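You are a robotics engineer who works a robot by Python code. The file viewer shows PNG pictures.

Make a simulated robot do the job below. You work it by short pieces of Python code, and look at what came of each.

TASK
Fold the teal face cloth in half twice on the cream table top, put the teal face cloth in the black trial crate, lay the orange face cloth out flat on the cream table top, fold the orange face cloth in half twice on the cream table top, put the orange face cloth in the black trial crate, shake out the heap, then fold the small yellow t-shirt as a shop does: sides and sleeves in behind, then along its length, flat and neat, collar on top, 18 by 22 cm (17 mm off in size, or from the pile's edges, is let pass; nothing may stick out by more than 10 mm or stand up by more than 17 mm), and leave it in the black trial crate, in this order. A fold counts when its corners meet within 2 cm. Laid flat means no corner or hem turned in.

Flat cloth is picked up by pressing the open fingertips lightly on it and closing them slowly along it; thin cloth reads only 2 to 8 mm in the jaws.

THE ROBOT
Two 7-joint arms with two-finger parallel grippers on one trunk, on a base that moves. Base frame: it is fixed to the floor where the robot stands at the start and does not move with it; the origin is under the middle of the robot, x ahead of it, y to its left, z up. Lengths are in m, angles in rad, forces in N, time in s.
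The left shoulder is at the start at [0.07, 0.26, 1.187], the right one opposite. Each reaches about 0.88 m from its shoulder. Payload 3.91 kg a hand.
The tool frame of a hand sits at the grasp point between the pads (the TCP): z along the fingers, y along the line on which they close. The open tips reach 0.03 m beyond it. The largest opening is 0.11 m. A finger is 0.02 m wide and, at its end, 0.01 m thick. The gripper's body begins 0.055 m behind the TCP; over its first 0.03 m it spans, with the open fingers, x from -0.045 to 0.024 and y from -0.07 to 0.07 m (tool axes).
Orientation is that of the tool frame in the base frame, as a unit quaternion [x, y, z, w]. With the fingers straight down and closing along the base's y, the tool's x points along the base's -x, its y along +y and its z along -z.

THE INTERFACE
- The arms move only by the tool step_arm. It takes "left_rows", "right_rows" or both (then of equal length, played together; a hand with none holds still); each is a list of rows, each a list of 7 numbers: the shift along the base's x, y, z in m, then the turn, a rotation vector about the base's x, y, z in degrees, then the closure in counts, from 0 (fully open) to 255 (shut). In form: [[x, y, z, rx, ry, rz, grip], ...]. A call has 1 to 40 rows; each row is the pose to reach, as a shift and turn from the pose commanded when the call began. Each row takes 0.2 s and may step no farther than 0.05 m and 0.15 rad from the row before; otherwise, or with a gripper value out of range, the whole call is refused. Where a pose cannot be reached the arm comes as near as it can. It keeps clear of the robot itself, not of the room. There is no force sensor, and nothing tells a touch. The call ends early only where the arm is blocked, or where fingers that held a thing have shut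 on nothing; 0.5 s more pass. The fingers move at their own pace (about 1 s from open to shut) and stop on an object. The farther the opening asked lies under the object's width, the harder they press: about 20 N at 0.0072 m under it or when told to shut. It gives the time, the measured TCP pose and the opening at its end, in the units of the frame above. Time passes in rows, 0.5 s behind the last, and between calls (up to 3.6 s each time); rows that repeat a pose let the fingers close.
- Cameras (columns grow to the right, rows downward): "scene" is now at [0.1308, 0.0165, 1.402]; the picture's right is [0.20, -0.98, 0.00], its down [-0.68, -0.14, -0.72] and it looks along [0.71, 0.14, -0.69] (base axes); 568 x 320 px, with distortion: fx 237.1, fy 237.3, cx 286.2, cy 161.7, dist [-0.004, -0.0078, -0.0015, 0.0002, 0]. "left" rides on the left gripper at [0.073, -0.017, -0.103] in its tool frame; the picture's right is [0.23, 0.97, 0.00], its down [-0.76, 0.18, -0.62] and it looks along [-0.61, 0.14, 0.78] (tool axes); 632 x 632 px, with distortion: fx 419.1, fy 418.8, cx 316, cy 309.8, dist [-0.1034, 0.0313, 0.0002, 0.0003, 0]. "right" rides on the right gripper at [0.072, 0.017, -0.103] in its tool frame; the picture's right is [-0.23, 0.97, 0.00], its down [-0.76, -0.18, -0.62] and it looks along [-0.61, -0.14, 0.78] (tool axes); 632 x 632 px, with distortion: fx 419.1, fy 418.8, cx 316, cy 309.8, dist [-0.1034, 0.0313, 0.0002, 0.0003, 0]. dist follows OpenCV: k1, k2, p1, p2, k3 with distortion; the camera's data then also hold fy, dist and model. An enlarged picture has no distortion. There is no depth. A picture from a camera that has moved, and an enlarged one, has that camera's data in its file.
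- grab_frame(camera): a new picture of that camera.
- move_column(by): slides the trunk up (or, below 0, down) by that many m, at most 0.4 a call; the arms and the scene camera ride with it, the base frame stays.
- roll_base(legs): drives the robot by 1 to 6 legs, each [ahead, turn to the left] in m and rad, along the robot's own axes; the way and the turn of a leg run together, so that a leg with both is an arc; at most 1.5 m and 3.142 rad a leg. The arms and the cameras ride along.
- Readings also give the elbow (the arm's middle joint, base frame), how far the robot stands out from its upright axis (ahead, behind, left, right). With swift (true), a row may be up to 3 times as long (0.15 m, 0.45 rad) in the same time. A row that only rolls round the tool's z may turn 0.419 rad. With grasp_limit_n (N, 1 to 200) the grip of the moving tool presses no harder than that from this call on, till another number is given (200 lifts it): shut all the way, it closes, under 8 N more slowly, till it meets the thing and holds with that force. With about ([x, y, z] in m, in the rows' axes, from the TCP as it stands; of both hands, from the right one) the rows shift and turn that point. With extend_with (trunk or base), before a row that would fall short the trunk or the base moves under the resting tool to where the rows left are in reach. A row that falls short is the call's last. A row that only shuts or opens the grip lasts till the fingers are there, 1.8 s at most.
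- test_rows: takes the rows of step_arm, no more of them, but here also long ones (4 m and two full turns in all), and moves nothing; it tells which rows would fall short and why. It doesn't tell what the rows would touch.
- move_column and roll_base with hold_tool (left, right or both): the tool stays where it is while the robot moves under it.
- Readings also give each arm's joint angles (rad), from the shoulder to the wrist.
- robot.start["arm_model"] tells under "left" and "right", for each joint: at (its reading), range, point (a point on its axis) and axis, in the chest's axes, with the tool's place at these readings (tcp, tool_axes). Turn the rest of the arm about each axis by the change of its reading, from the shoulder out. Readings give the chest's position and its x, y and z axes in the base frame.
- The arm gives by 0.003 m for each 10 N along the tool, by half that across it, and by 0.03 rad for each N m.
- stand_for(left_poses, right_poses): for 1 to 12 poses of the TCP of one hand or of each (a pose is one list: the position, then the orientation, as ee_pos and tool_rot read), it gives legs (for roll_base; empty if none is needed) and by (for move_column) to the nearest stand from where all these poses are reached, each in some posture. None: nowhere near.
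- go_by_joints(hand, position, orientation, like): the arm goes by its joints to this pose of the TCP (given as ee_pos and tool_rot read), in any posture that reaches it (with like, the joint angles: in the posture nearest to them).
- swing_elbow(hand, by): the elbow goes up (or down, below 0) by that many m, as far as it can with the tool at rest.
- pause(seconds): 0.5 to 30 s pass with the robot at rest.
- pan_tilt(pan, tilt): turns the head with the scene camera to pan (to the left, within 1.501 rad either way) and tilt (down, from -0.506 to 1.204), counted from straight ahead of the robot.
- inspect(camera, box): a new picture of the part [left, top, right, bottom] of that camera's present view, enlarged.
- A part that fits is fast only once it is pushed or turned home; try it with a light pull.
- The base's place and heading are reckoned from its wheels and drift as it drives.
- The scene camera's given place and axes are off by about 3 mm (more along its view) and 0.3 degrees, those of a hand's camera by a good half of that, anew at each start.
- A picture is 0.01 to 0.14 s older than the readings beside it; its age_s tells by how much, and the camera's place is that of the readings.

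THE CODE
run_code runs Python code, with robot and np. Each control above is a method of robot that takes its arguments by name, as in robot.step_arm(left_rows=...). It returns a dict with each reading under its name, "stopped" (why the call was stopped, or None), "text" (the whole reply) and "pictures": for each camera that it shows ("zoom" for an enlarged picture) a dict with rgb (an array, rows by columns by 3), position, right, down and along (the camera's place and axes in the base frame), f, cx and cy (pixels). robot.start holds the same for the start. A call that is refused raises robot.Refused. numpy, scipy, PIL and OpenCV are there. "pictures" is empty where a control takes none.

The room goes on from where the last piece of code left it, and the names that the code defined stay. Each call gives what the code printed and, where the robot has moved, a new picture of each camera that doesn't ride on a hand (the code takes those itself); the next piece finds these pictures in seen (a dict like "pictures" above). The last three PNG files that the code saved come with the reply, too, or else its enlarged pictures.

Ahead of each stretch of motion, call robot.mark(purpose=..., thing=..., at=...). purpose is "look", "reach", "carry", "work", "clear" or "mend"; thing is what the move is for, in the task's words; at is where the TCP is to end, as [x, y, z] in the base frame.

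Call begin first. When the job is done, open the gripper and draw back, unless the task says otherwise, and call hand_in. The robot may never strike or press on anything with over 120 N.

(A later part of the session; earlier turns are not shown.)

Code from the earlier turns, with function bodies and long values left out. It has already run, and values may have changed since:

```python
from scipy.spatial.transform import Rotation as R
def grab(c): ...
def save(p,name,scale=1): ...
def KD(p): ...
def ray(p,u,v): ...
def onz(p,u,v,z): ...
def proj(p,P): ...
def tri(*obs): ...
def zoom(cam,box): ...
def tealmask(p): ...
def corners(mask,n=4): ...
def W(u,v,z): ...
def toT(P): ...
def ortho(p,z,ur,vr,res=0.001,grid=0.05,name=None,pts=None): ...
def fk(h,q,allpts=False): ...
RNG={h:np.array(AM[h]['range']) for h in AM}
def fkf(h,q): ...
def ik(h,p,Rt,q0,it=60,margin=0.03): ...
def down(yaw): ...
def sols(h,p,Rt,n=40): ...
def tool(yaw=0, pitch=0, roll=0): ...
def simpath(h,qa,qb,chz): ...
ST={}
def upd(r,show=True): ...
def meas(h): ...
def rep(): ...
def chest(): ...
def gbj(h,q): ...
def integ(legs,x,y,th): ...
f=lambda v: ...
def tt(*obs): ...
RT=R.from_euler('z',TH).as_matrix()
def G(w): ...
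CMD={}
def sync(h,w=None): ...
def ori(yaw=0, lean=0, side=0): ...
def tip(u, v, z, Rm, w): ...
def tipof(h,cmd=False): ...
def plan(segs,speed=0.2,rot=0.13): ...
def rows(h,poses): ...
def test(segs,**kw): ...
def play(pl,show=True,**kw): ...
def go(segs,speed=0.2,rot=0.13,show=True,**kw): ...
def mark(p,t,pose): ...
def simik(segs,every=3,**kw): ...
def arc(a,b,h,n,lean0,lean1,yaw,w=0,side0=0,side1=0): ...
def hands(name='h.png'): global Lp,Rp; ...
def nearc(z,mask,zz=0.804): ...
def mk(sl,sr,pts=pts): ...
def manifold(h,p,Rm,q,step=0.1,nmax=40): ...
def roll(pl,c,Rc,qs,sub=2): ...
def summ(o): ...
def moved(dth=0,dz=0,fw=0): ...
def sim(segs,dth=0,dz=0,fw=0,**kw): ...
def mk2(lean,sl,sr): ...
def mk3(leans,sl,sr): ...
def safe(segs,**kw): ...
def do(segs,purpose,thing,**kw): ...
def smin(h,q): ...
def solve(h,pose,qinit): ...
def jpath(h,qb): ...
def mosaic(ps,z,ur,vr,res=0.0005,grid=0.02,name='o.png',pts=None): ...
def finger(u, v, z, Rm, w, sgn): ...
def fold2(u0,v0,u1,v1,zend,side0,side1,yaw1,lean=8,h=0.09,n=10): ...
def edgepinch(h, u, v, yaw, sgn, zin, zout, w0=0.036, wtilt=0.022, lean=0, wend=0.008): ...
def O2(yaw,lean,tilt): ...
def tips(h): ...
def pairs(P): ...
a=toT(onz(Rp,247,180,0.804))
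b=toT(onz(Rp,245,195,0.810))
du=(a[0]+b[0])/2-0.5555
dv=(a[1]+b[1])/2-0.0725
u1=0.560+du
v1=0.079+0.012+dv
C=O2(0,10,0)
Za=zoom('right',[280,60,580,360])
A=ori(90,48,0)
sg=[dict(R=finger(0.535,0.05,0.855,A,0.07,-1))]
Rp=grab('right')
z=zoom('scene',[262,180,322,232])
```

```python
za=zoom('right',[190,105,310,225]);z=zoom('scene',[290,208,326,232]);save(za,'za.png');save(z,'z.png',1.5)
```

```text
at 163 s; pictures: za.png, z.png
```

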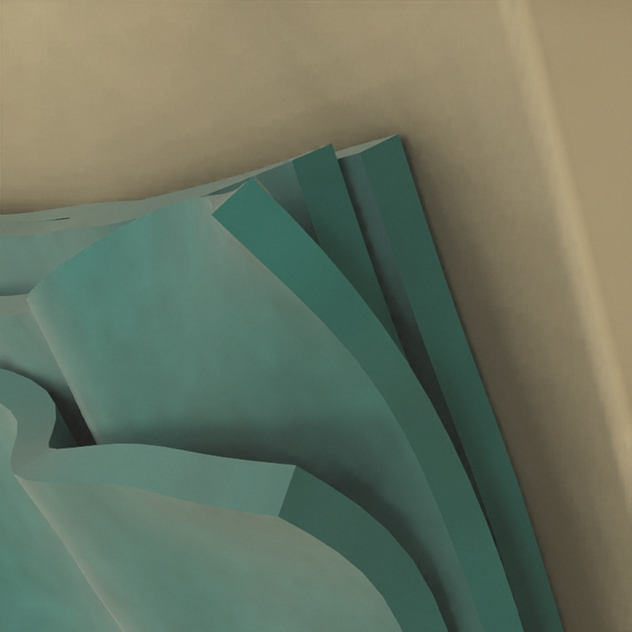

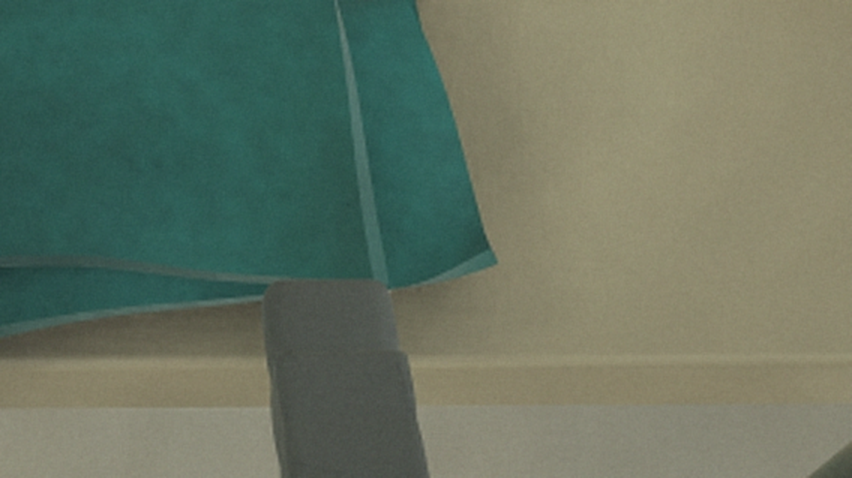

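```python
P={'L1':toT(onz(za,400,135,0.8003)),'L2':toT(onz(za,332,144,0.8042))}
P['L3'],e=tt((z,494/1.5,257/1.5),(za,232,197));print(e)
P['L4'],e=tt((Za,90,237),(za,287,490));print(e)
print(P);pairs(P)
print(tt((z,381/1.5,289/1.5),(za,287,490)))
```

```text
[0.001 0.001]
[0. 0.]
{'L1': array([0.569, 0.023, 0.8  ]), 'L2': array([0.574, 0.023, 0.804]), 'L3': array([0.557, 0.02 , 0.824]), 'L4': array([0.554, 0.04 , 0.83 ])}
L1 L2 xy 5.1  3d 6.4 mm
L1 L3 xy 12.4  3d 26.7 mm
L1 L4 xy 22.3  3d 37.3 mm
L2 L3 xy 17.2  3d 26.2 mm
L2 L4 xy 26.2  3d 36.9 mm
L3 L4 xy 20.6  3d 21.5 mm
(array([0.549, 0.04 , 0.832]), array([0.001, 0.001]))
at 163 s; pictures: none, as the robot has not moved
```

```python
C=O2(12,8,5)
sg=[dict(R=finger(0.562,0.036,0.86,C,0.036,1)),dict(R=finger(0.566,0.037,0.835,C,0.034,1),v=0.08),dict(R=finger(0.566,0.035,0.8145,C,0.032,1),v=0.06)]
simik(sg,every=3);do(sg,'mend','teal face cloth');tips('right')
Rp=grab('right');za=zoom('right',[170,80,470,380]);save(np.hstack([Rp['rgb'],za['rgb']]),'h.png')
```

```text
r 1 q [ 0.818  0.112 -2.249  1.737 -0.332 -1.649  1.112] elb [ 0.333 -0.279 -0.273] elbT v -0.171 e 0.0001
r 4 q [ 0.65   0.294 -1.832  1.795 -0.272 -1.566  0.973] elb [ 0.288 -0.341 -0.3  ] elbT v -0.233 e 0.0002
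r 7 q [ 0.305  0.332 -1.216  1.823 -0.26  -1.53   0.724] elb [ 0.19  -0.356 -0.347] elbT v -0.247 e 0.0003
r 10 q [ 0.016  0.111 -0.607  1.816 -0.272 -1.572  0.453] elb [ 0.101 -0.285 -0.377] elbT v -0.175 e 0.0001
r 13 q [-0.039 -0.071 -0.313  1.752 -0.247 -1.591  0.327] elb [ 0.085 -0.224 -0.378] elbT v -0.114 e 0.0000
r 16 q [-0.027 -0.044 -0.339  1.644 -0.236 -1.483  0.347] elb [ 0.089 -0.233 -0.378] elbT v -0.123 e 0.0003
   r q2min -0.08 elb v -0.252..-0.110 q5 -0.33..-0.24 q6 -1.65..-1.48 q7 0.32..1.11 emax 0.0003 end [-0.027 -0.044 -0.339  1.644 -0.236 -1.483  0.347]
16 rows: every row is in reach
l tcpT [0.5745, 0.32, 0.9095] w 0.0496 elbT [0.24  0.368 1.039] q [-0.086, 0.003, -0.098, 1.943, -0.204, -1.686, 0.312]
r tcpT [0.5663, 0.017, 0.8432] w 0.0332 elbT [ 0.258 -0.124  1.041] q [-0.024, -0.044, -0.349, 1.644, -0.22, -1.484, 0.339]
t 167.0 base [0.1439, 0.1454, 0.198] chest [0.1446, 0.1423, 1.4189] out [0.44, 0.28, 0.32, 0.32]
r tip [0.5698, 0.0204, 0.8136] err [0.3 0.9 0.5]
+y finger [0.5661, 0.0365, 0.815] -y finger [0.5734, 0.0042, 0.8122]
at 167 s; pictures: scene, h.png
```

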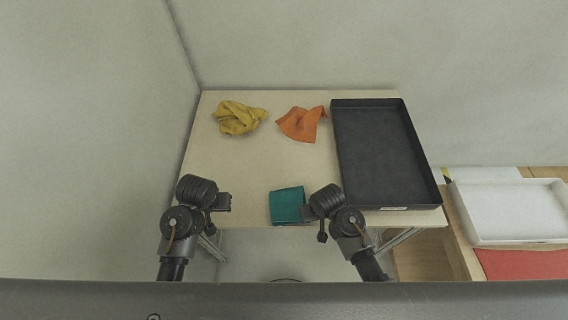

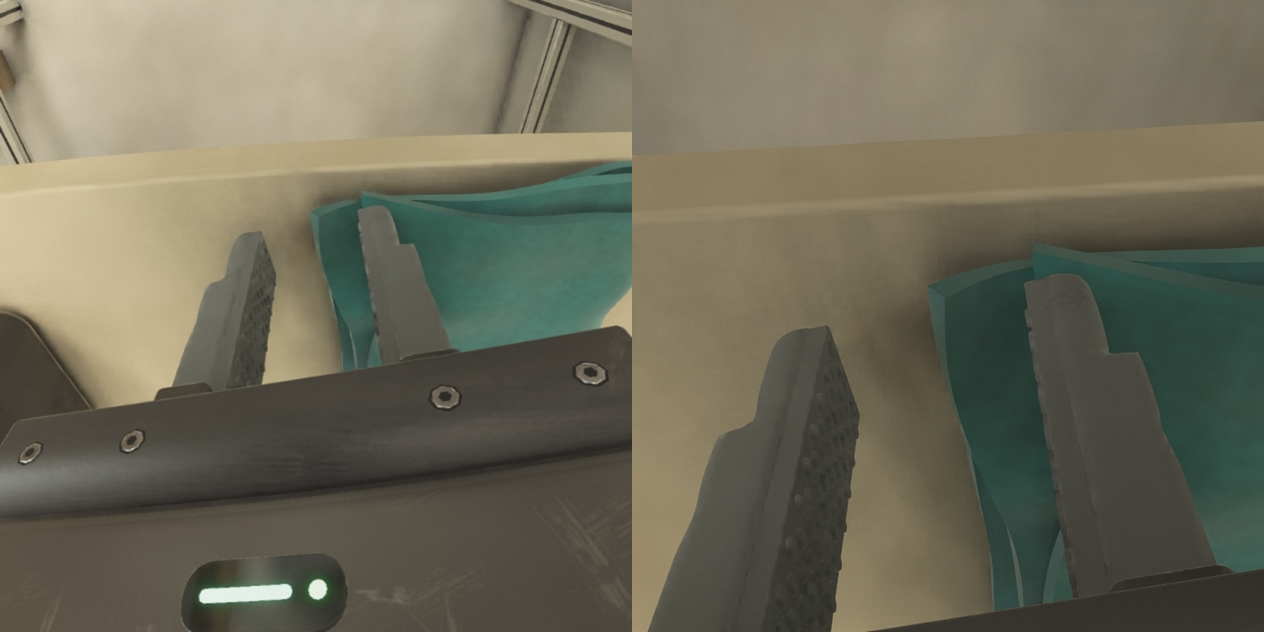

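```python
ps=[finger(0.566,0.035,0.8145,C,w,1) for w in (0.025,0.018,0.011)]
last=finger(0.566,0.035,0.8145,C,0.003,1);last[2]=0
sg=[dict(R=p) for p in ps]+[dict(R=last,n=3),dict(R=tip(0.572,0.042,0.842,O2(12,8,2),0),v=0.07),dict(R=tip(0.578,0.056,0.862,O2(12,8,2),0),v=0.08)]
do(sg,'mend','teal face cloth')
Rp=grab('right');za=zoom('right',[170,80,470,380]);save(np.hstack([Rp['rgb'],za['rgb']]),'h.png')
```

```text
r q2min -0.04 elb v -0.131..-0.121 q5 -0.22..-0.15 q6 -1.64..-1.48 q7 0.34..0.46 emax 0.0002 end [ 0.061 -0.038 -0.526  1.716 -0.155 -1.644  0.46 ]
11 rows: every row is in reach
l tcpT [0.5746, 0.3204, 0.9094] w 0.0496 elbT [0.241 0.368 1.039] q [-0.086, 0.003, -0.098, 1.944, -0.204, -1.686, 0.312]
r tcpT [0.5742, 0.0556, 0.8923] w 0.0028 elbT [ 0.288 -0.122  1.044] q [0.065, -0.037, -0.536, 1.716, -0.148, -1.648, 0.464]
t 169.6 base [0.1439, 0.1454, 0.198] chest [0.1446, 0.1429, 1.4189] out [0.44, 0.28, 0.32, 0.32]
r tip [0.5781, 0.0574, 0.8626] err [0.1 1.4 0.6]
at 170 s; pictures: scene, h.png
```

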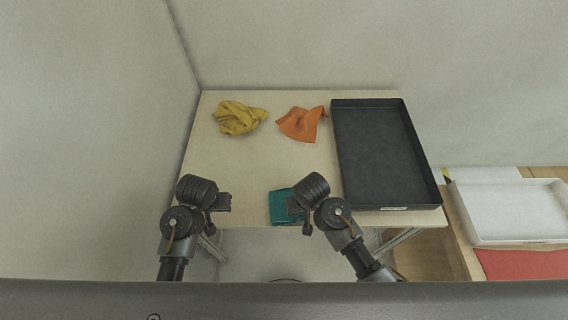

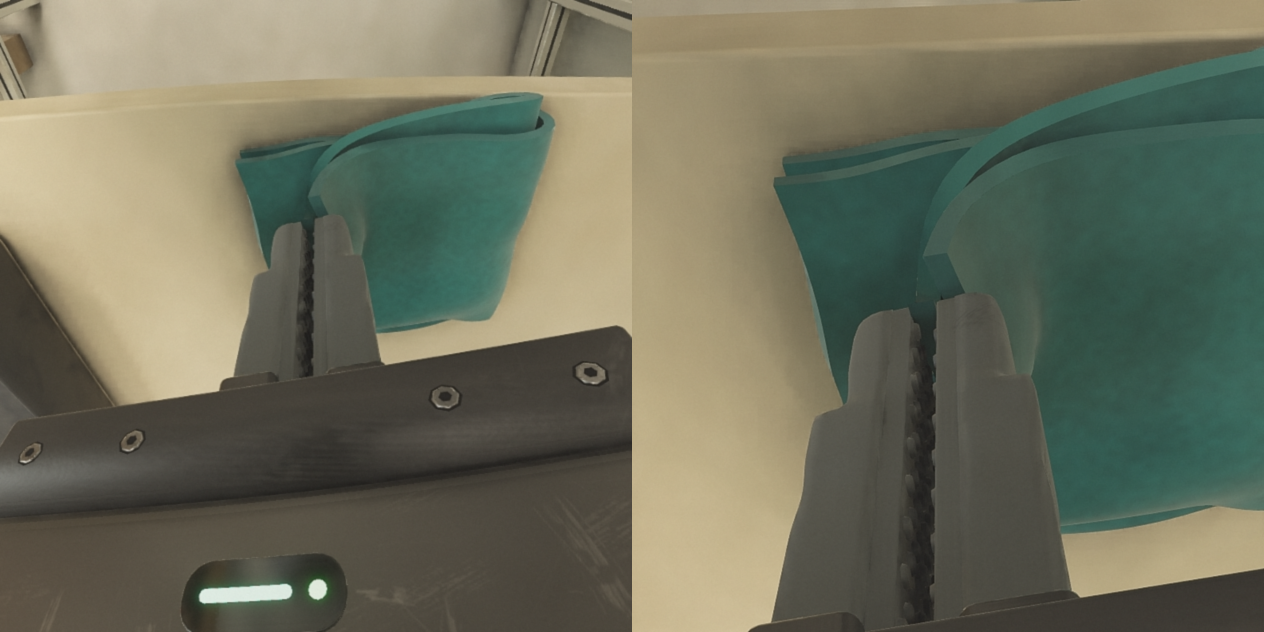

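```python
a=toT(onz(Rp,240,152,0.804));b=toT(onz(Rp,236,162,0.808));print(a,b)
u1=(a[0]+b[0])/2+0.0105;v1=(a[1]+b[1])/2+0.002
C=O2(12,8,2)
sg=[dict(R=tip(u1,v1+0.008,0.842,C,0),v=0.1),dict(R=tip(u1,v1,0.8165,C,0),v=0.07),dict(R=tip(u1+0.003,v1-0.014,0.8165,C,0.033),n=4),dict(R=tip(u1+0.003,v1-0.014,0.85,C,0.033),v=0.1)]
do(sg,'mend','teal face cloth')
Rp=grab('right');Za=zoom('right',[220,60,520,360]);save(np.hstack([Rp['rgb'],Za['rgb']]),'h.png')
```

```text
[0.57  0.027 0.804] [0.573 0.025 0.808]
   r q2min -0.03 elb v -0.135..-0.124 q5 -0.19..-0.16 q6 -1.61..-1.50 q7 0.36..0.43 emax 0.0003 end [ 0.023 -0.03  -0.386  1.721 -0.194 -1.611  0.359]
10 rows: every row is in reach
l tcpT [0.5746, 0.3202, 0.9095] w 0.0496 elbT [0.241 0.368 1.039] q [-0.086, 0.003, -0.098, 1.944, -0.204, -1.686, 0.312]
r tcpT [0.5815, 0.0133, 0.8797] w 0.0338 elbT [ 0.277 -0.128  1.042] q [0.026, -0.028, -0.396, 1.719, -0.187, -1.613, 0.361]
t 172.1 base [0.1439, 0.1454, 0.198] chest [0.1446, 0.1425, 1.4189] out [0.45, 0.28, 0.32, 0.32]
r tip [0.5854, 0.0151, 0.85] err [ 0.   1.2 -0. ]
at 172 s; pictures: scene, h.png
```

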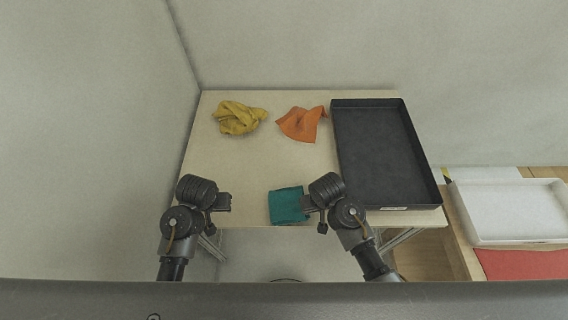

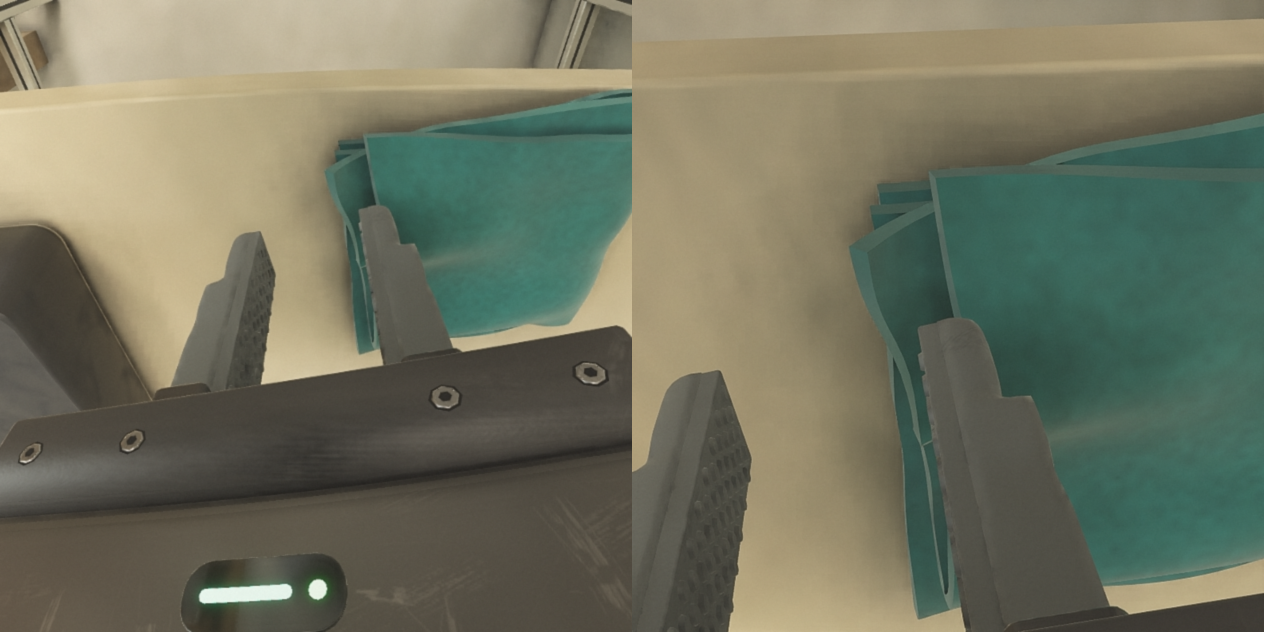

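```python
A=ori(90,48,0)
sg=[dict(R=finger(0.54,0.05,0.862,A,0.07,-1))]
do(sg,'reach','teal face cloth')
Rp=grab('right');za=zoom('right',[160,105,310,255]);save(za,'za.png');z=zoom('scene',[262,180,322,232]);save(z,'z.png',1.5)
```

```text
r q2min 0.05 elb v -0.248..-0.153 q5 -0.30..-0.20 q6 -1.68..-1.53 q7 0.41..1.07 emax 0.0002 end [ 0.858  0.059 -2.357  1.737 -0.296 -1.681  1.073]
12 rows: every row is in reach
l tcpT [0.5745, 0.3205, 0.9095] w 0.0496 elbT [0.241 0.368 1.039] q [-0.086, 0.003, -0.098, 1.944, -0.204, -1.686, 0.312]
r tcpT [0.4942, 0.0509, 0.8561] w 0.0698 elbT [ 0.511 -0.151  1.155] q [0.862, 0.052, -2.37, 1.737, -0.29, -1.682, 1.077]
t 175.1 base [0.1439, 0.1454, 0.198] chest [0.1444, 0.1428, 1.4189] out [0.44, 0.28, 0.32, 0.33]
r tip [0.5166, 0.0511, 0.8361] err [0.  1.1 0.1]
at 175 s; pictures: scene, za.png, z.png
```

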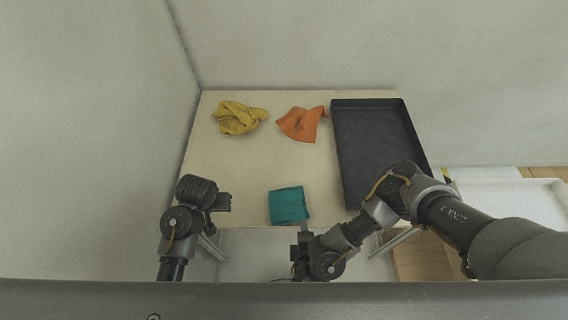

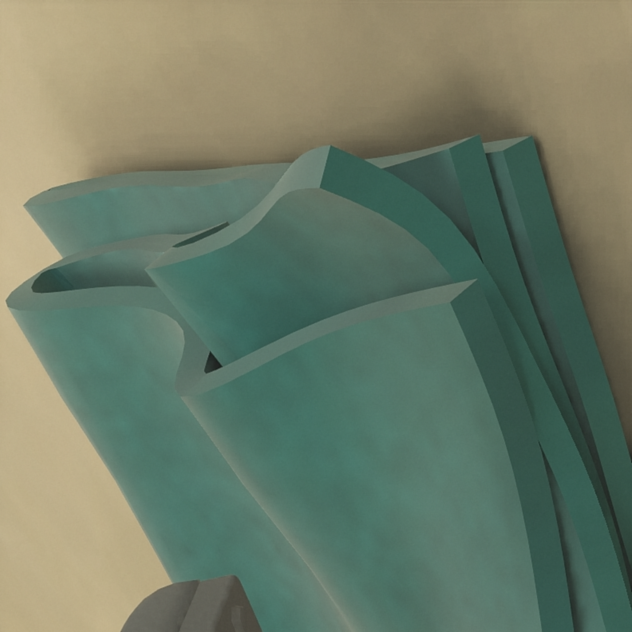

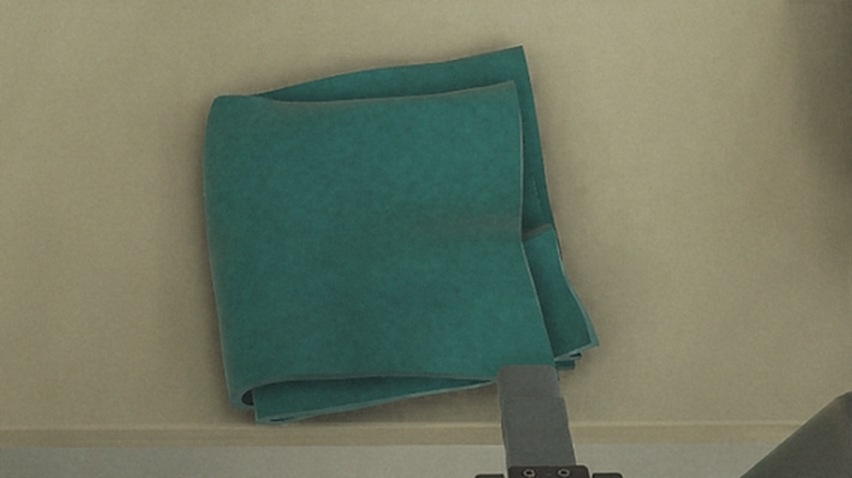

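```python
P={}
for nm,a,b in (('L1',(878,189),(515,143)),('L2',(871,210),(465,142)),('L3',(857,248),(325,168)),('L4',(932,174),(464,292))):
    P[nm],e=tt((Za,a[0]-632,a[1]),(za,*b));print(nm,P[nm].tolist(),e)
pairs(P)
```

```text
L1 [0.5708, 0.0282, 0.8024] [0. 0.]
L2 [0.5729, 0.0264, 0.8074] [0. 0.]
L3 [0.5714, 0.0221, 0.8258] [0.001 0.001]
L4 [0.5603, 0.0362, 0.8207] [0.001 0.001]
L1 L2 xy 2.8  3d 5.7 mm
L1 L3 xy 6.1  3d 24.2 mm
L1 L4 xy 13.2  3d 22.6 mm
L2 L3 xy 4.6  3d 19.0 mm
L2 L4 xy 16.0  3d 20.8 mm
L3 L4 xy 17.9  3d 18.7 mm
at 175 s; pictures: none, as the robot has not moved
```

```python
def O3(az,lean,roll):
    # approach azimuth (deg, + to the left), lean from straight down, roll about the fingers (0: closing axis level, camera behind/below)
    return RT@R.from_euler('z',az,degrees=True).as_matrix()@R.from_euler('y',-lean,degrees=True).as_matrix()@R.from_euler('z',roll,degrees=True).as_matrix()@np.diag([-1.,1,-1])
A=O3(8,52,90);B=O3(8,60,90)
sg=[dict(R=finger(0.58,0.060,0.85,A,0.09,-1)),dict(R=finger(0.594,0.060,0.8137,A,0.09,-1),v=0.1),dict(R=finger(0.548,0.060,0.8137,A,0.09,-1),v=0.07)]
for s_ in sg: p=s_['R'];print(toT(p[0]+0.03*p[1][:,2]+p[2]/2*p[1][:,1]))
do(sg,'reach','teal face cloth');tips('right')
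Rp=grab('right');za=zoom('right',[130,80,480,430]);save(np.hstack([Rp['rgb'],za['rgb']]),'h.png');z=zoom('scene',[262,185,322,237]);save(z,'z.png',1.5)
```

```text
[0.525 0.052 0.779]
[0.539 0.052 0.743]
[0.493 0.052 0.743]
   r q2min -0.17 elb v -0.130..-0.072 q5 -0.96..-0.29 q6 -1.61..-1.44 q7 1.16..1.83 emax 0.0174 end [ 0.797 -0.168 -2.536  1.417 -0.949 -1.547  1.809]
8 rows: right hand would fall short: row 3, 4, 5, 6, 7, 8 (row 3: joint 3 at its end (1 is at the shoulder); short by 0.017 m and 0.0 rad; another posture of the arm reaches the last pose; with extend_with the robot looks for a place from which the rows are in reach)
NOT MOVED
+y finger [0.4934, 0.051, 0.8101] -y finger [0.5398, 0.0512, 0.8622]
at 175 s; pictures: scene, h.png, z.png
```

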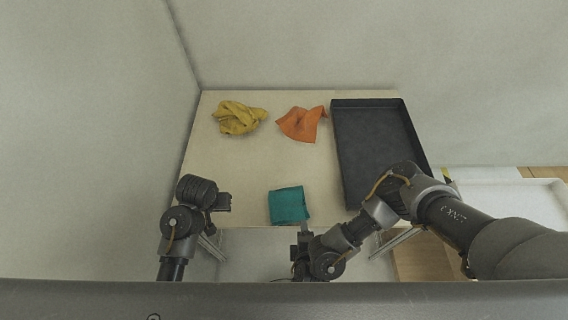

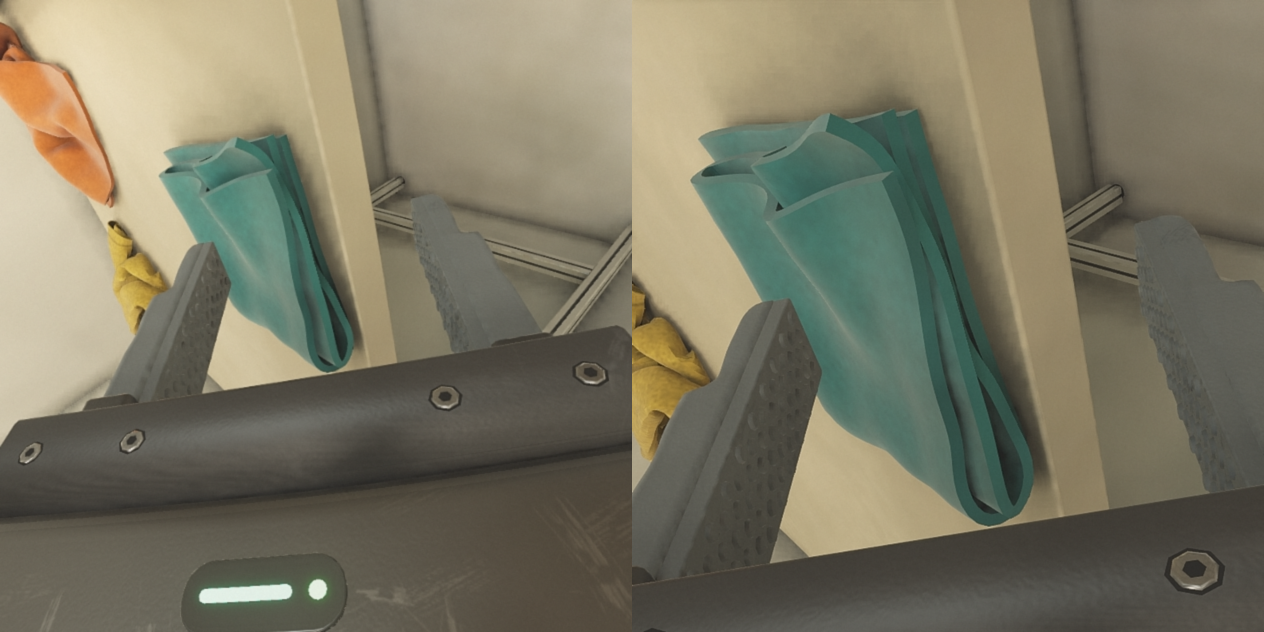

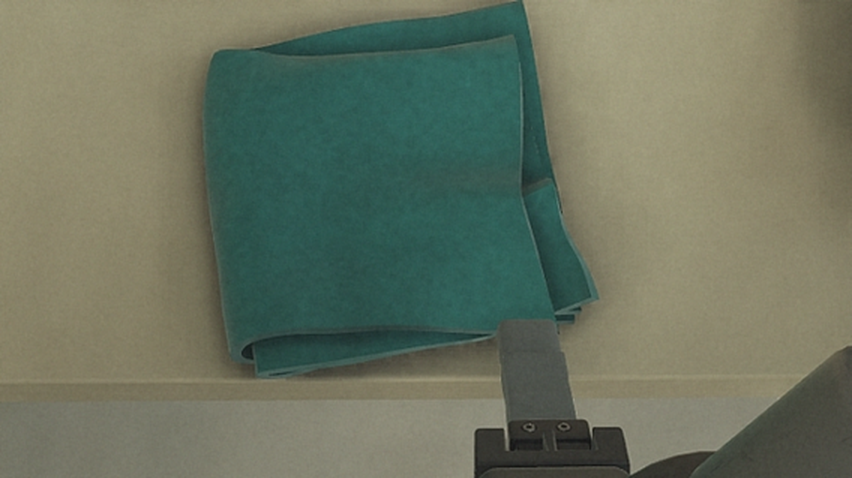

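```python
def grasp_plan(az,l1,l2):
    A=O3(az,l1,90);B=O3(az,l2,90)
    return [dict(R=finger(0.565,0.055,0.855,A,0.09,-1)),dict(R=finger(0.594,0.058,0.8137,A,0.09,-1),v=0.1),dict(R=finger(0.545,0.058,0.8137,A,0.09,-1),v=0.07),
      dict(R=finger(0.537,0.055,0.78,B,0.06,1)),dict(R=finger(0.537,0.055,0.802,B,0.05,1)),dict(R=finger(0.537,0.055,0.802,B,0.012,1),n=4),dict(R=tip(0.55,0.05,0.9,B,0))]
for az,l1,l2 in((20,45,55),(30,45,58),(35,50,60),(45,50,60)):
    print(az,l1,l2);safe(grasp_plan(az,l1,l2))
```

```text
20 45 55
   r q2min -0.12 elb v -0.258..-0.090 q5 -1.02..1.44 q6 -1.59..-0.89 q7 -1.22..1.85 emax 0.0212 end [ 0.508  0.356 -2.086  1.865  1.436 -0.891 -1.222]
20 rows: right hand would fall short: row 3, 4, 5, 6, 7, 8, 9, 10, 11, 12, 13, 14, 15, 16, 17, 18 (row 3: joint 3 at its end (1 is at the shoulder); short by 0.01 m and 0.122 rad; another posture of the arm reaches the last pose; with extend_with the robot looks for a place from which the rows are in reach)
30 45 58
   r q2min -0.14 elb v -0.255..-0.082 q5 -1.44..1.44 q6 -1.61..-0.81 q7 -0.95..2.13 emax 0.0535 end [ 0.754  0.326 -2.473  1.854  1.436 -0.858 -0.954]
22 rows: right hand would fall short: row 3, 4, 5, 6, 7, 8, 9, 10, 11, 12, 13, 14, 15, 16, 17, 18, 19, 20, 21, 22 (row 3: joint 3 at its end (1 is at the shoulder); short by 0.006 m and 0.087 rad; another posture of the arm reaches the last pose; with extend_with the robot looks for a place from which the rows are in reach)
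35 50 60
   r q2min -0.15 elb v -0.133..-0.078 q5 -1.44..-0.30 q6 -1.89..-1.55 q7 1.17..2.17 emax 0.0861 end [ 1.012 -0.046 -2.536  1.871 -1.436 -1.892  2.033]
22 rows: right hand would fall short: row 3, 4, 5, 6, 7, 8, 9, 10, 11, 12, 13, 14, 15, 16, 17, 18, 19, 20, 21, 22 (row 3: joint 3 at its end (1 is at the shoulder); short by 0.009 m and 0.122 rad; another posture of the arm reaches the last pose; with extend_with the robot looks for a place from which the rows are in reach)
45 50 60
   r q2min -0.14 elb v -0.136..-0.082 q5 -1.44..-0.30 q6 -1.91..-1.56 q7 1.16..2.19 emax 0.1087 end [ 1.03  -0.036 -2.536  1.927 -1.436 -1.911  1.935]
24 rows: right hand would fall short: row 3, 4, 5, 6, 7, 8, 9, 10, 11, 12, 13, 14, 15, 16, 17, 18, 19, 20, 21, 22, 23, 24 (row 3: joint 3 at its end (1 is at the shoulder); short by 0.006 m and 0.087 rad; another posture of the arm reaches the last pose; with extend_with the robot looks for a place from which the rows are in reach)
at 175 s; pictures: scene
```

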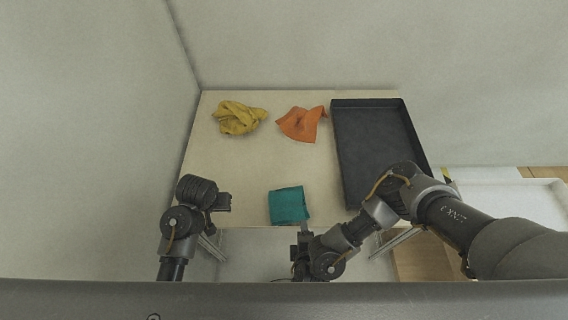

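```python
c,Rc=chest()
M=manifold('right',*CMD['right'][:2],ST['right_joint angles'],0.35)
for q,pts in M:
    print(q,pts[3])
    for az,l1,l2 in((15,48,58),(30,48,58)):
        summ(roll(plan(grasp_plan(az,l1,l2)),c,Rc,{'right':q}))
```

```text
[ 0.653  0.069 -1.953  1.607 -1.394 -1.773  1.772] [ 0.291 -0.258 -0.308]
   r q2min -0.14 elb v -0.248..-0.082 q5 -1.42..1.44 q6 -1.67..-0.77 q7 -1.34..2.12 emax 0.0242 end [ 0.339  0.337 -1.882  1.819  1.436 -0.773 -1.338]
   r q2min -0.15 elb v -0.255..-0.077 q5 -1.44..1.44 q6 -1.67..-0.81 q7 -0.95..2.20 emax 0.0640 end [ 0.754  0.326 -2.473  1.854  1.436 -0.858 -0.954]
[ 0.719  0.076 -2.058  1.657 -1.123 -1.73   1.602] [ 0.309 -0.261 -0.295]
   r q2min -0.14 elb v -0.248..-0.084 q5 -1.13..1.44 q6 -1.64..-0.77 q7 -1.34..1.91 emax 0.0242 end [ 0.339  0.337 -1.882  1.819  1.436 -0.773 -1.338]
   r q2min -0.15 elb v -0.255..-0.077 q5 -1.44..1.44 q6 -1.65..-0.81 q7 -0.95..2.20 emax 0.0640 end [ 0.754  0.326 -2.473  1.854  1.436 -0.858 -0.954]
[ 0.774  0.078 -2.157  1.695 -0.848 -1.704  1.425] [ 0.323 -0.264 -0.283]
   r q2min -0.14 elb v -0.248..-0.084 q5 -1.11..1.44 q6 -1.63..-0.77 q7 -1.34..1.91 emax 0.0242 end [ 0.339  0.337 -1.882  1.819  1.436 -0.773 -1.338]
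   r q2min -0.15 elb v -0.255..-0.077 q5 -1.44..1.44 q6 -1.65..-0.81 q7 -0.95..2.20 emax 0.0640 end [ 0.754  0.326 -2.473  1.854  1.436 -0.858 -0.954]
[ 0.821  0.073 -2.257  1.721 -0.57  -1.689  1.247] [ 0.334 -0.264 -0.273]
   r q2min -0.14 elb v -0.248..-0.084 q5 -1.11..1.44 q6 -1.62..-0.77 q7 -1.34..1.91 emax 0.0242 end [ 0.339  0.337 -1.882  1.819  1.436 -0.773 -1.338]
   r q2min -0.15 elb v -0.255..-0.077 q5 -1.44..1.44 q6 -1.65..-0.81 q7 -0.95..2.20 emax 0.0640 end [ 0.754  0.326 -2.473  1.854  1.436 -0.858 -0.954]
[ 0.859  0.059 -2.361  1.737 -0.29  -1.681  1.071] [ 0.342 -0.261 -0.264]
   r q2min -0.14 elb v -0.248..-0.084 q5 -1.11..1.44 q6 -1.61..-0.77 q7 -1.34..1.91 emax 0.0242 end [ 0.339  0.337 -1.882  1.819  1.436 -0.773 -1.338]
   r q2min -0.15 elb v -0.255..-0.077 q5 -1.44..1.44 q6 -1.65..-0.81 q7 -0.95..2.20 emax 0.0640 end [ 0.754  0.326 -2.473  1.854  1.436 -0.858 -0.954]
[ 0.888  0.035 -2.463  1.743 -0.008 -1.678  0.894] [ 0.348 -0.254 -0.258]
   r q2min -0.14 elb v -0.248..-0.084 q5 -1.11..1.44 q6 -1.61..-0.77 q7 -1.34..1.91 emax 0.0242 end [ 0.339  0.337 -1.882  1.819  1.436 -0.773 -1.338]
   r q2min -0.15 elb v -0.255..-0.077 q5 -1.44..1.44 q6 -1.65..-0.81 q7 -0.95..2.20 emax 0.0640 end [ 0.754  0.326 -2.473  1.854  1.436 -0.858 -0.954]
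at 175 s; pictures: none, as the robot has not moved
```

```python
def margin(h,q): return np.min(np.minimum(q-RNG[h][:,0],RNG[h][:,1]-q))
def best(h,segs,dz=0,n=40,top=4,dth=0,fw=0):
    c,Rc=chest();c=c+[0,0,dz]+fw*Rc[:,0];Rc=R.from_euler('z',dth).as_matrix()@Rc
    key=h[0].upper();p0=segs[0][key]
    S=sols(h,Rc.T@(p0[0]-c),Rc.T@p0[1],n);sv=CMD[h];CMD[h]=p0
    pl=plan([{key:s[key]} for s in segs if s.get(key)]);CMD[h]=sv;res=[]
    for q,pts in S:
        rec=roll(pl,c,Rc,{h:q})[h]
        sc=min(min(margin(h,r[0]),(r[0][1]+0.17)*2) for r in rec)-100*max(r[1]-0.001 for r in rec).clip(0)
        res.append((sc,q,rec))
    res.sort(key=lambda x:-x[0])
    for sc,q,rec in res[:top]: print('%.2f'%sc,q,end='');summ({h:rec})
    return res
for az,l1,l2 in((30,48,58),(40,48,58)):
    print(az);res=best('right',grasp_plan(az,l1,l2),top=3)
```

```text
30
0.59 [ 0.066  0.477 -1.287  1.741  0.496 -0.627 -1.163]   r q2min 0.39 elb v -0.308..-0.268 q5 0.40..0.65 q6 -0.63..-0.33 q7 -1.31..-1.06 emax 0.0000 end [ 0.05   0.508 -1.303  1.926  0.65  -0.583 -1.314]
0.58 [-0.137  0.377 -0.937  1.751  0.306 -0.58  -1.35 ]   r q2min 0.31 elb v -0.277..-0.241 q5 0.24..0.40 q6 -0.58..-0.26 q7 -1.44..-1.28 emax 0.0000 end [-0.167  0.408 -0.947  1.937  0.399 -0.541 -1.44 ]
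0.57 [-0.171  0.352 -0.875  1.752  0.268 -0.573 -1.386]   r q2min 0.29 elb v -0.268..-0.234 q5 0.20..0.35 q6 -0.57..-0.25 q7 -1.46..-1.32 emax 0.0000 end [-0.203  0.381 -0.884  1.938  0.35  -0.535 -1.464]
40
0.60 [ 0.49   0.569 -1.856  1.732  0.543 -0.62  -0.814]   r q2min 0.46 elb v -0.343..-0.294 q5 0.46..0.75 q6 -0.62..-0.39 q7 -1.01..-0.70 emax 0.0001 end [ 0.494  0.607 -1.872  1.915  0.752 -0.591 -1.006]
0.60 [ 0.459  0.575 -1.805  1.734  0.519 -0.612 -0.837]   r q2min 0.47 elb v -0.345..-0.296 q5 0.44..0.72 q6 -0.61..-0.38 q7 -1.02..-0.73 emax 0.0000 end [ 0.461  0.614 -1.82   1.917  0.72  -0.584 -1.022]
0.59 [ 0.317  0.584 -1.577  1.74   0.41  -0.581 -0.943]   r q2min 0.48 elb v -0.348..-0.299 q5 0.34..0.58 q6 -0.58..-0.32 q7 -1.09..-0.86 emax 0.0001 end [ 0.31   0.626 -1.586  1.925  0.578 -0.554 -1.092]
at 175 s; pictures: none, as the robot has not moved
```

```python
def jclear(h,qb,w):
    c,Rc=chest();qa=np.array(ST[h+'_joint angles'])
    for s in np.linspace(0,1,9):
        t,Rm,pts,_=fkf(h,qa+(qb-qa)*s);p=c+Rc@t;Rw=Rc@Rm
        print('  tips',toT(p+0.03*Rw[:,2]+w/2*Rw[:,1]),toT(p+0.03*Rw[:,2]-w/2*Rw[:,1]),'elb',toT(c+Rc@pts[3]))
A=O3(30,48,90)
P0=finger(0.535,0.05,0.885,A,0.07,-1)
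qb,e,_=solve('right',P0,[0.2,0.5,-1.45,1.8,0.55,-0.7,-1.1]);print(qb,e);jclear('right',qb,0.07)
```

```text
[ 0.128  0.535 -1.473  1.905  0.701 -0.737 -1.222] 0.00011483473236769883
  tips [0.493 0.051 0.81 ] [0.539 0.051 0.862] elb [ 0.511 -0.151  1.155]
  tips [0.446 0.068 0.794] [0.501 0.072 0.836] elb [ 0.487 -0.171  1.134]
  tips [0.411 0.088 0.789] [0.472 0.095 0.823] elb [ 0.461 -0.191  1.115]
  tips [0.392 0.107 0.792] [0.455 0.117 0.821] elb [ 0.433 -0.212  1.099]
  tips [0.39  0.119 0.799] [0.452 0.132 0.827] elb [ 0.404 -0.233  1.088]
  tips [0.403 0.12  0.807] [0.463 0.136 0.838] elb [ 0.374 -0.254  1.08 ]
  tips [0.428 0.107 0.814] [0.484 0.123 0.853] elb [ 0.343 -0.275  1.076]
  tips [0.46  0.076 0.823] [0.51  0.095 0.868] elb [ 0.313 -0.296  1.077]
  tips [0.494 0.027 0.833] [0.535 0.05  0.885] elb [ 0.283 -0.317  1.081]
at 175 s; pictures: none, as the robot has not moved
```

```python
mark('reach','teal face cloth',P0);gbj('right',qb);sync('right')
sg=[dict(R=finger(0.575,0.056,0.85,A,0.10,-1)),dict(R=finger(0.594,0.058,0.8137,A,0.10,-1),v=0.1),dict(R=finger(0.545,0.058,0.8137,A,0.10,-1),v=0.07)]
for s_ in sg: p=s_['R'];print(toT(p[0]+0.03*p[1][:,2]+p[2]/2*p[1][:,1]))
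do(sg,'reach','teal face cloth');tips('right')
Rp=grab('right');za=zoom('right',[80,80,430,430]);save(np.hstack([Rp['rgb'],za['rgb']]),'h.png');z=zoom('scene',[262,190,322,242]);mosaic([z],0.81,(0.48,0.70),(-0.02,0.20),res=0.0003,grid=0.01)
```

```text
l tcpT [0.5747, 0.3202, 0.9094] w 0.0496 elbT [0.24  0.368 1.04 ] q [-0.086, 0.003, -0.098, 1.943, -0.204, -1.684, 0.312]
r tcpT [0.4963, 0.0271, 0.8789] w 0.0698 elbT [ 0.278 -0.317  1.08 ] q [0.11, 0.532, -1.436, 1.906, 0.67, -0.738, -1.227]
t 178.2 base [0.1439, 0.1454, 0.198] chest [0.1447, 0.1425, 1.4192] out [0.44, 0.28, 0.32, 0.49]
[0.517 0.023 0.776]
[0.536 0.025 0.739]
[0.487 0.025 0.739]
   r q2min 0.43 elb v -0.310..-0.282 q5 0.46..0.60 q6 -0.69..-0.52 q7 -1.14..-0.98 emax 0.0002 end [ 0.107  0.449 -1.451  1.574  0.59  -0.523 -1.063]
9 rows: every row is in reach
l tcpT [0.5742, 0.3202, 0.9096] w 0.0496 elbT [0.24  0.368 1.04 ] q [-0.086, 0.003, -0.098, 1.943, -0.204, -1.684, 0.312]
r tcpT [0.496, 0.0298, 0.7972] w 0.1001 elbT [ 0.273 -0.286  1.066] q [0.089, 0.445, -1.429, 1.574, 0.592, -0.511, -1.082]
t 180.5 base [0.1439, 0.1454, 0.198] chest [0.1441, 0.1424, 1.4192] out [0.44, 0.28, 0.32, 0.47]
r tip [0.5155, 0.0409, 0.7773] err [-0.6 -0.3  0.7]
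+y finger [0.4866, 0.0243, 0.7399] -y finger [0.5443, 0.0575, 0.8146]
at 181 s; pictures: scene, h.png, o.png
```

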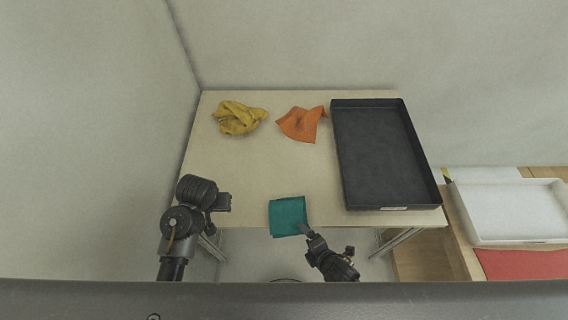

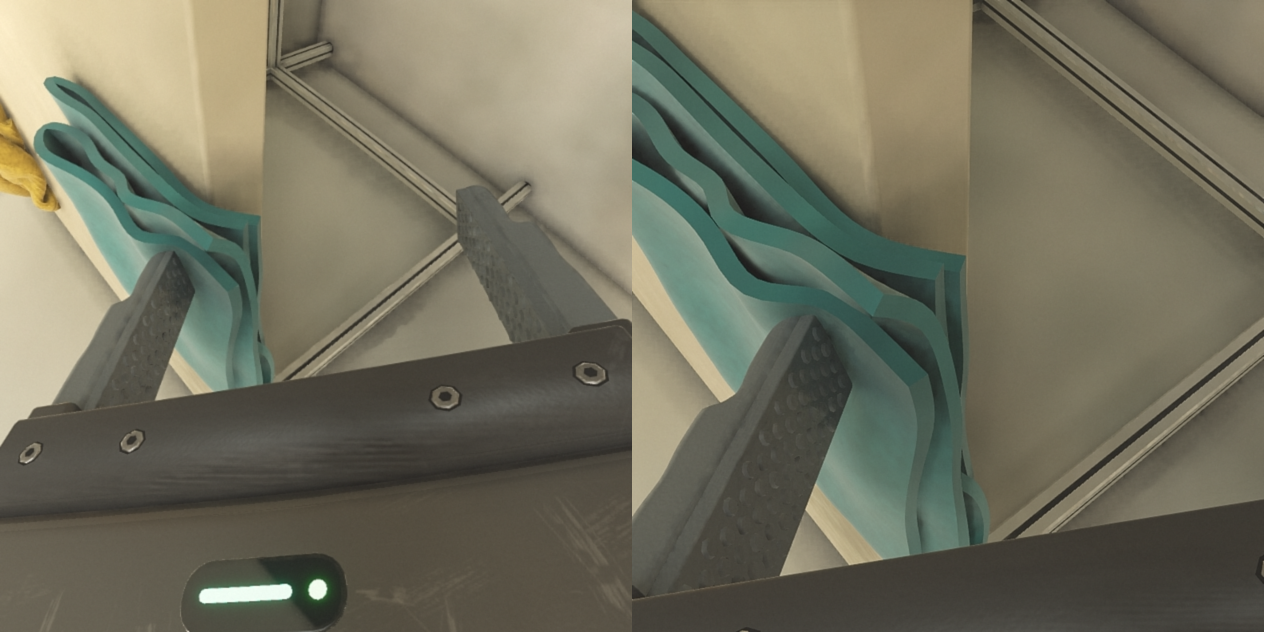

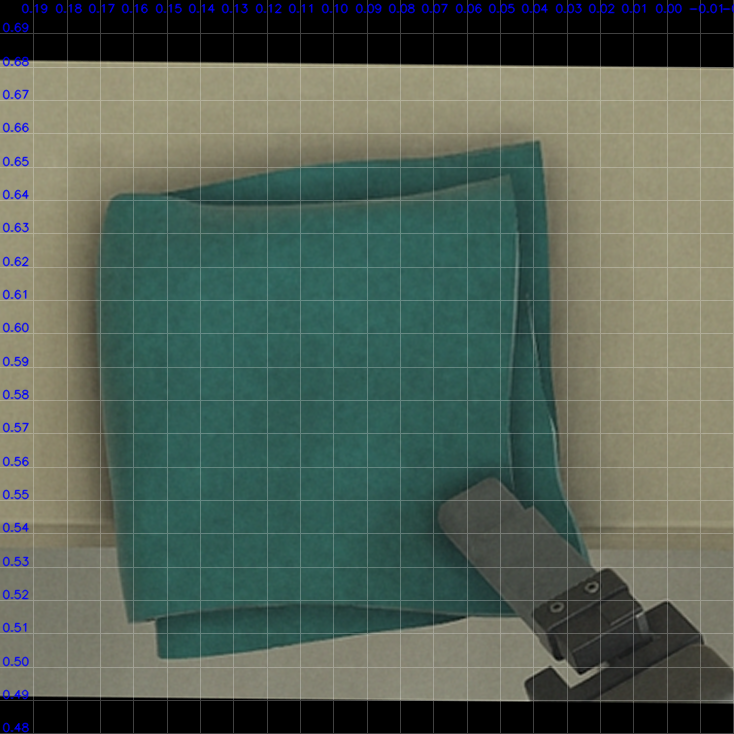

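```python
B=O3(30,60,90)
last=finger(0.536,0.054,0.802,B,0.010,1);last[2]=0
sg=[dict(R=finger(0.505,0.036,0.755,O3(30,53,90),0.09,1),n=2),dict(R=finger(0.534,0.053,0.772,B,0.072,1),v=0.1,n=2),dict(R=finger(0.536,0.054,0.802,B,0.045,1),v=0.06),dict(R=finger(0.536,0.054,0.802,B,0.015,1),n=4),dict(R=last,n=1),dict(R=last,n=2)]
do(sg,'reach','teal face cloth');tips('right')
Rp=grab('right');za=zoom('right',[80,80,430,430]);save(np.hstack([Rp['rgb'],za['rgb']]),'h.png')
```

```text
r q2min 0.40 elb v -0.285..-0.269 q5 0.60..0.70 q6 -0.48..-0.31 q7 -1.13..-1.09 emax 0.0003 end [ 0.086  0.422 -1.44   1.527  0.697 -0.307 -1.112]
13 rows: every row is in reach
l tcpT [0.5743, 0.3203, 0.9095] w 0.0496 elbT [0.24  0.368 1.04 ] q [-0.087, 0.003, -0.098, 1.943, -0.204, -1.684, 0.312]
r tcpT [0.5157, 0.043, 0.8236] w 0.0112 elbT [ 0.272 -0.276  1.063] q [0.087, 0.419, -1.454, 1.525, 0.721, -0.297, -1.108]
t 183.7 base [0.1439, 0.1454, 0.198] chest [0.1441, 0.1425, 1.4194] out [0.44, 0.28, 0.32, 0.46]
r tip [0.5384, 0.056, 0.8089] err [0.2 0.7 2.6]
+y finger [0.536, 0.0546, 0.8041] -y finger [0.5408, 0.0573, 0.8138]
at 184 s; pictures: scene, h.png
```

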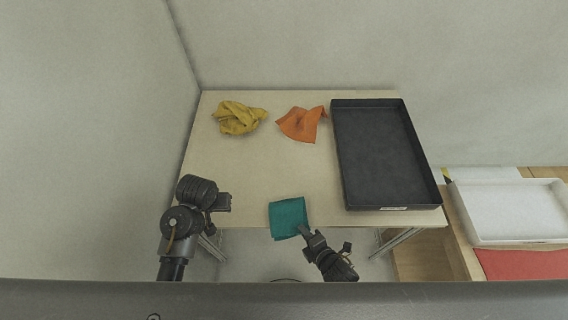

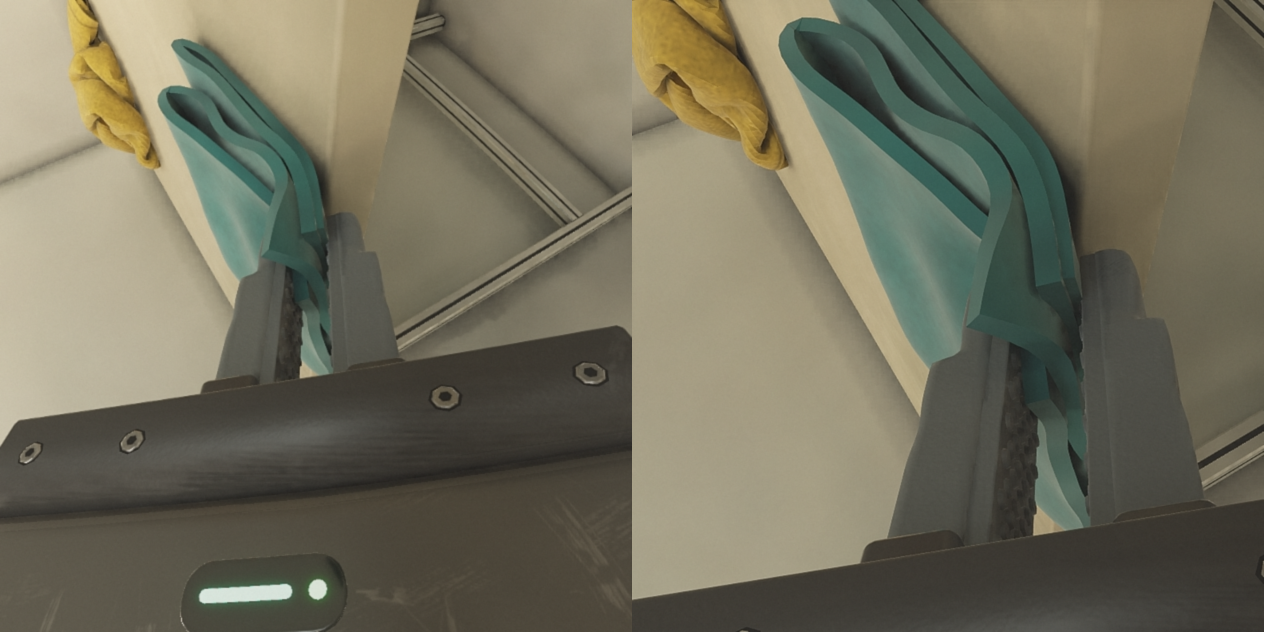

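```python
sg=[dict(R=tip(0.56,0.06,0.86,O3(28,60,90),0),v=0.12),dict(R=tip(0.60,0.03,0.98,O3(20,50,90),0),v=0.18)]
do(sg,'carry','teal face cloth')
Rp=grab('right');Lp=grab('left');save(np.hstack([Lp['rgb'],Rp['rgb']]),'h.png');z=zoom('scene',[250,150,370,240]);save(z,'z.png',1.5)
```

```text
r q2min 0.41 elb v -0.296..-0.276 q5 0.71..0.99 q6 -1.08..-0.36 q7 -1.60..-1.13 emax 0.0003 end [ 0.196  0.415 -1.282  2.151  0.995 -1.08  -1.6  ]
7 rows: every row is in reach
l tcpT [0.5746, 0.3205, 0.9094] w 0.0496 elbT [0.24  0.368 1.04 ] q [-0.086, 0.003, -0.098, 1.941, -0.204, -1.684, 0.312]
r tcpT [0.5777, 0.022, 0.9994] w 0.0105 elbT [ 0.311 -0.274  1.068] q [0.182, 0.408, -1.276, 2.152, 1.011, -1.061, -1.627]
t 185.6 base [0.1439, 0.1454, 0.198] chest [0.1446, 0.1428, 1.4196] out [0.44, 0.28, 0.32, 0.45]
r tip [0.5995, 0.0298, 0.9803] err [-0.5 -0.2  0.3]
at 187 s; pictures: scene, h.png, z.png
```

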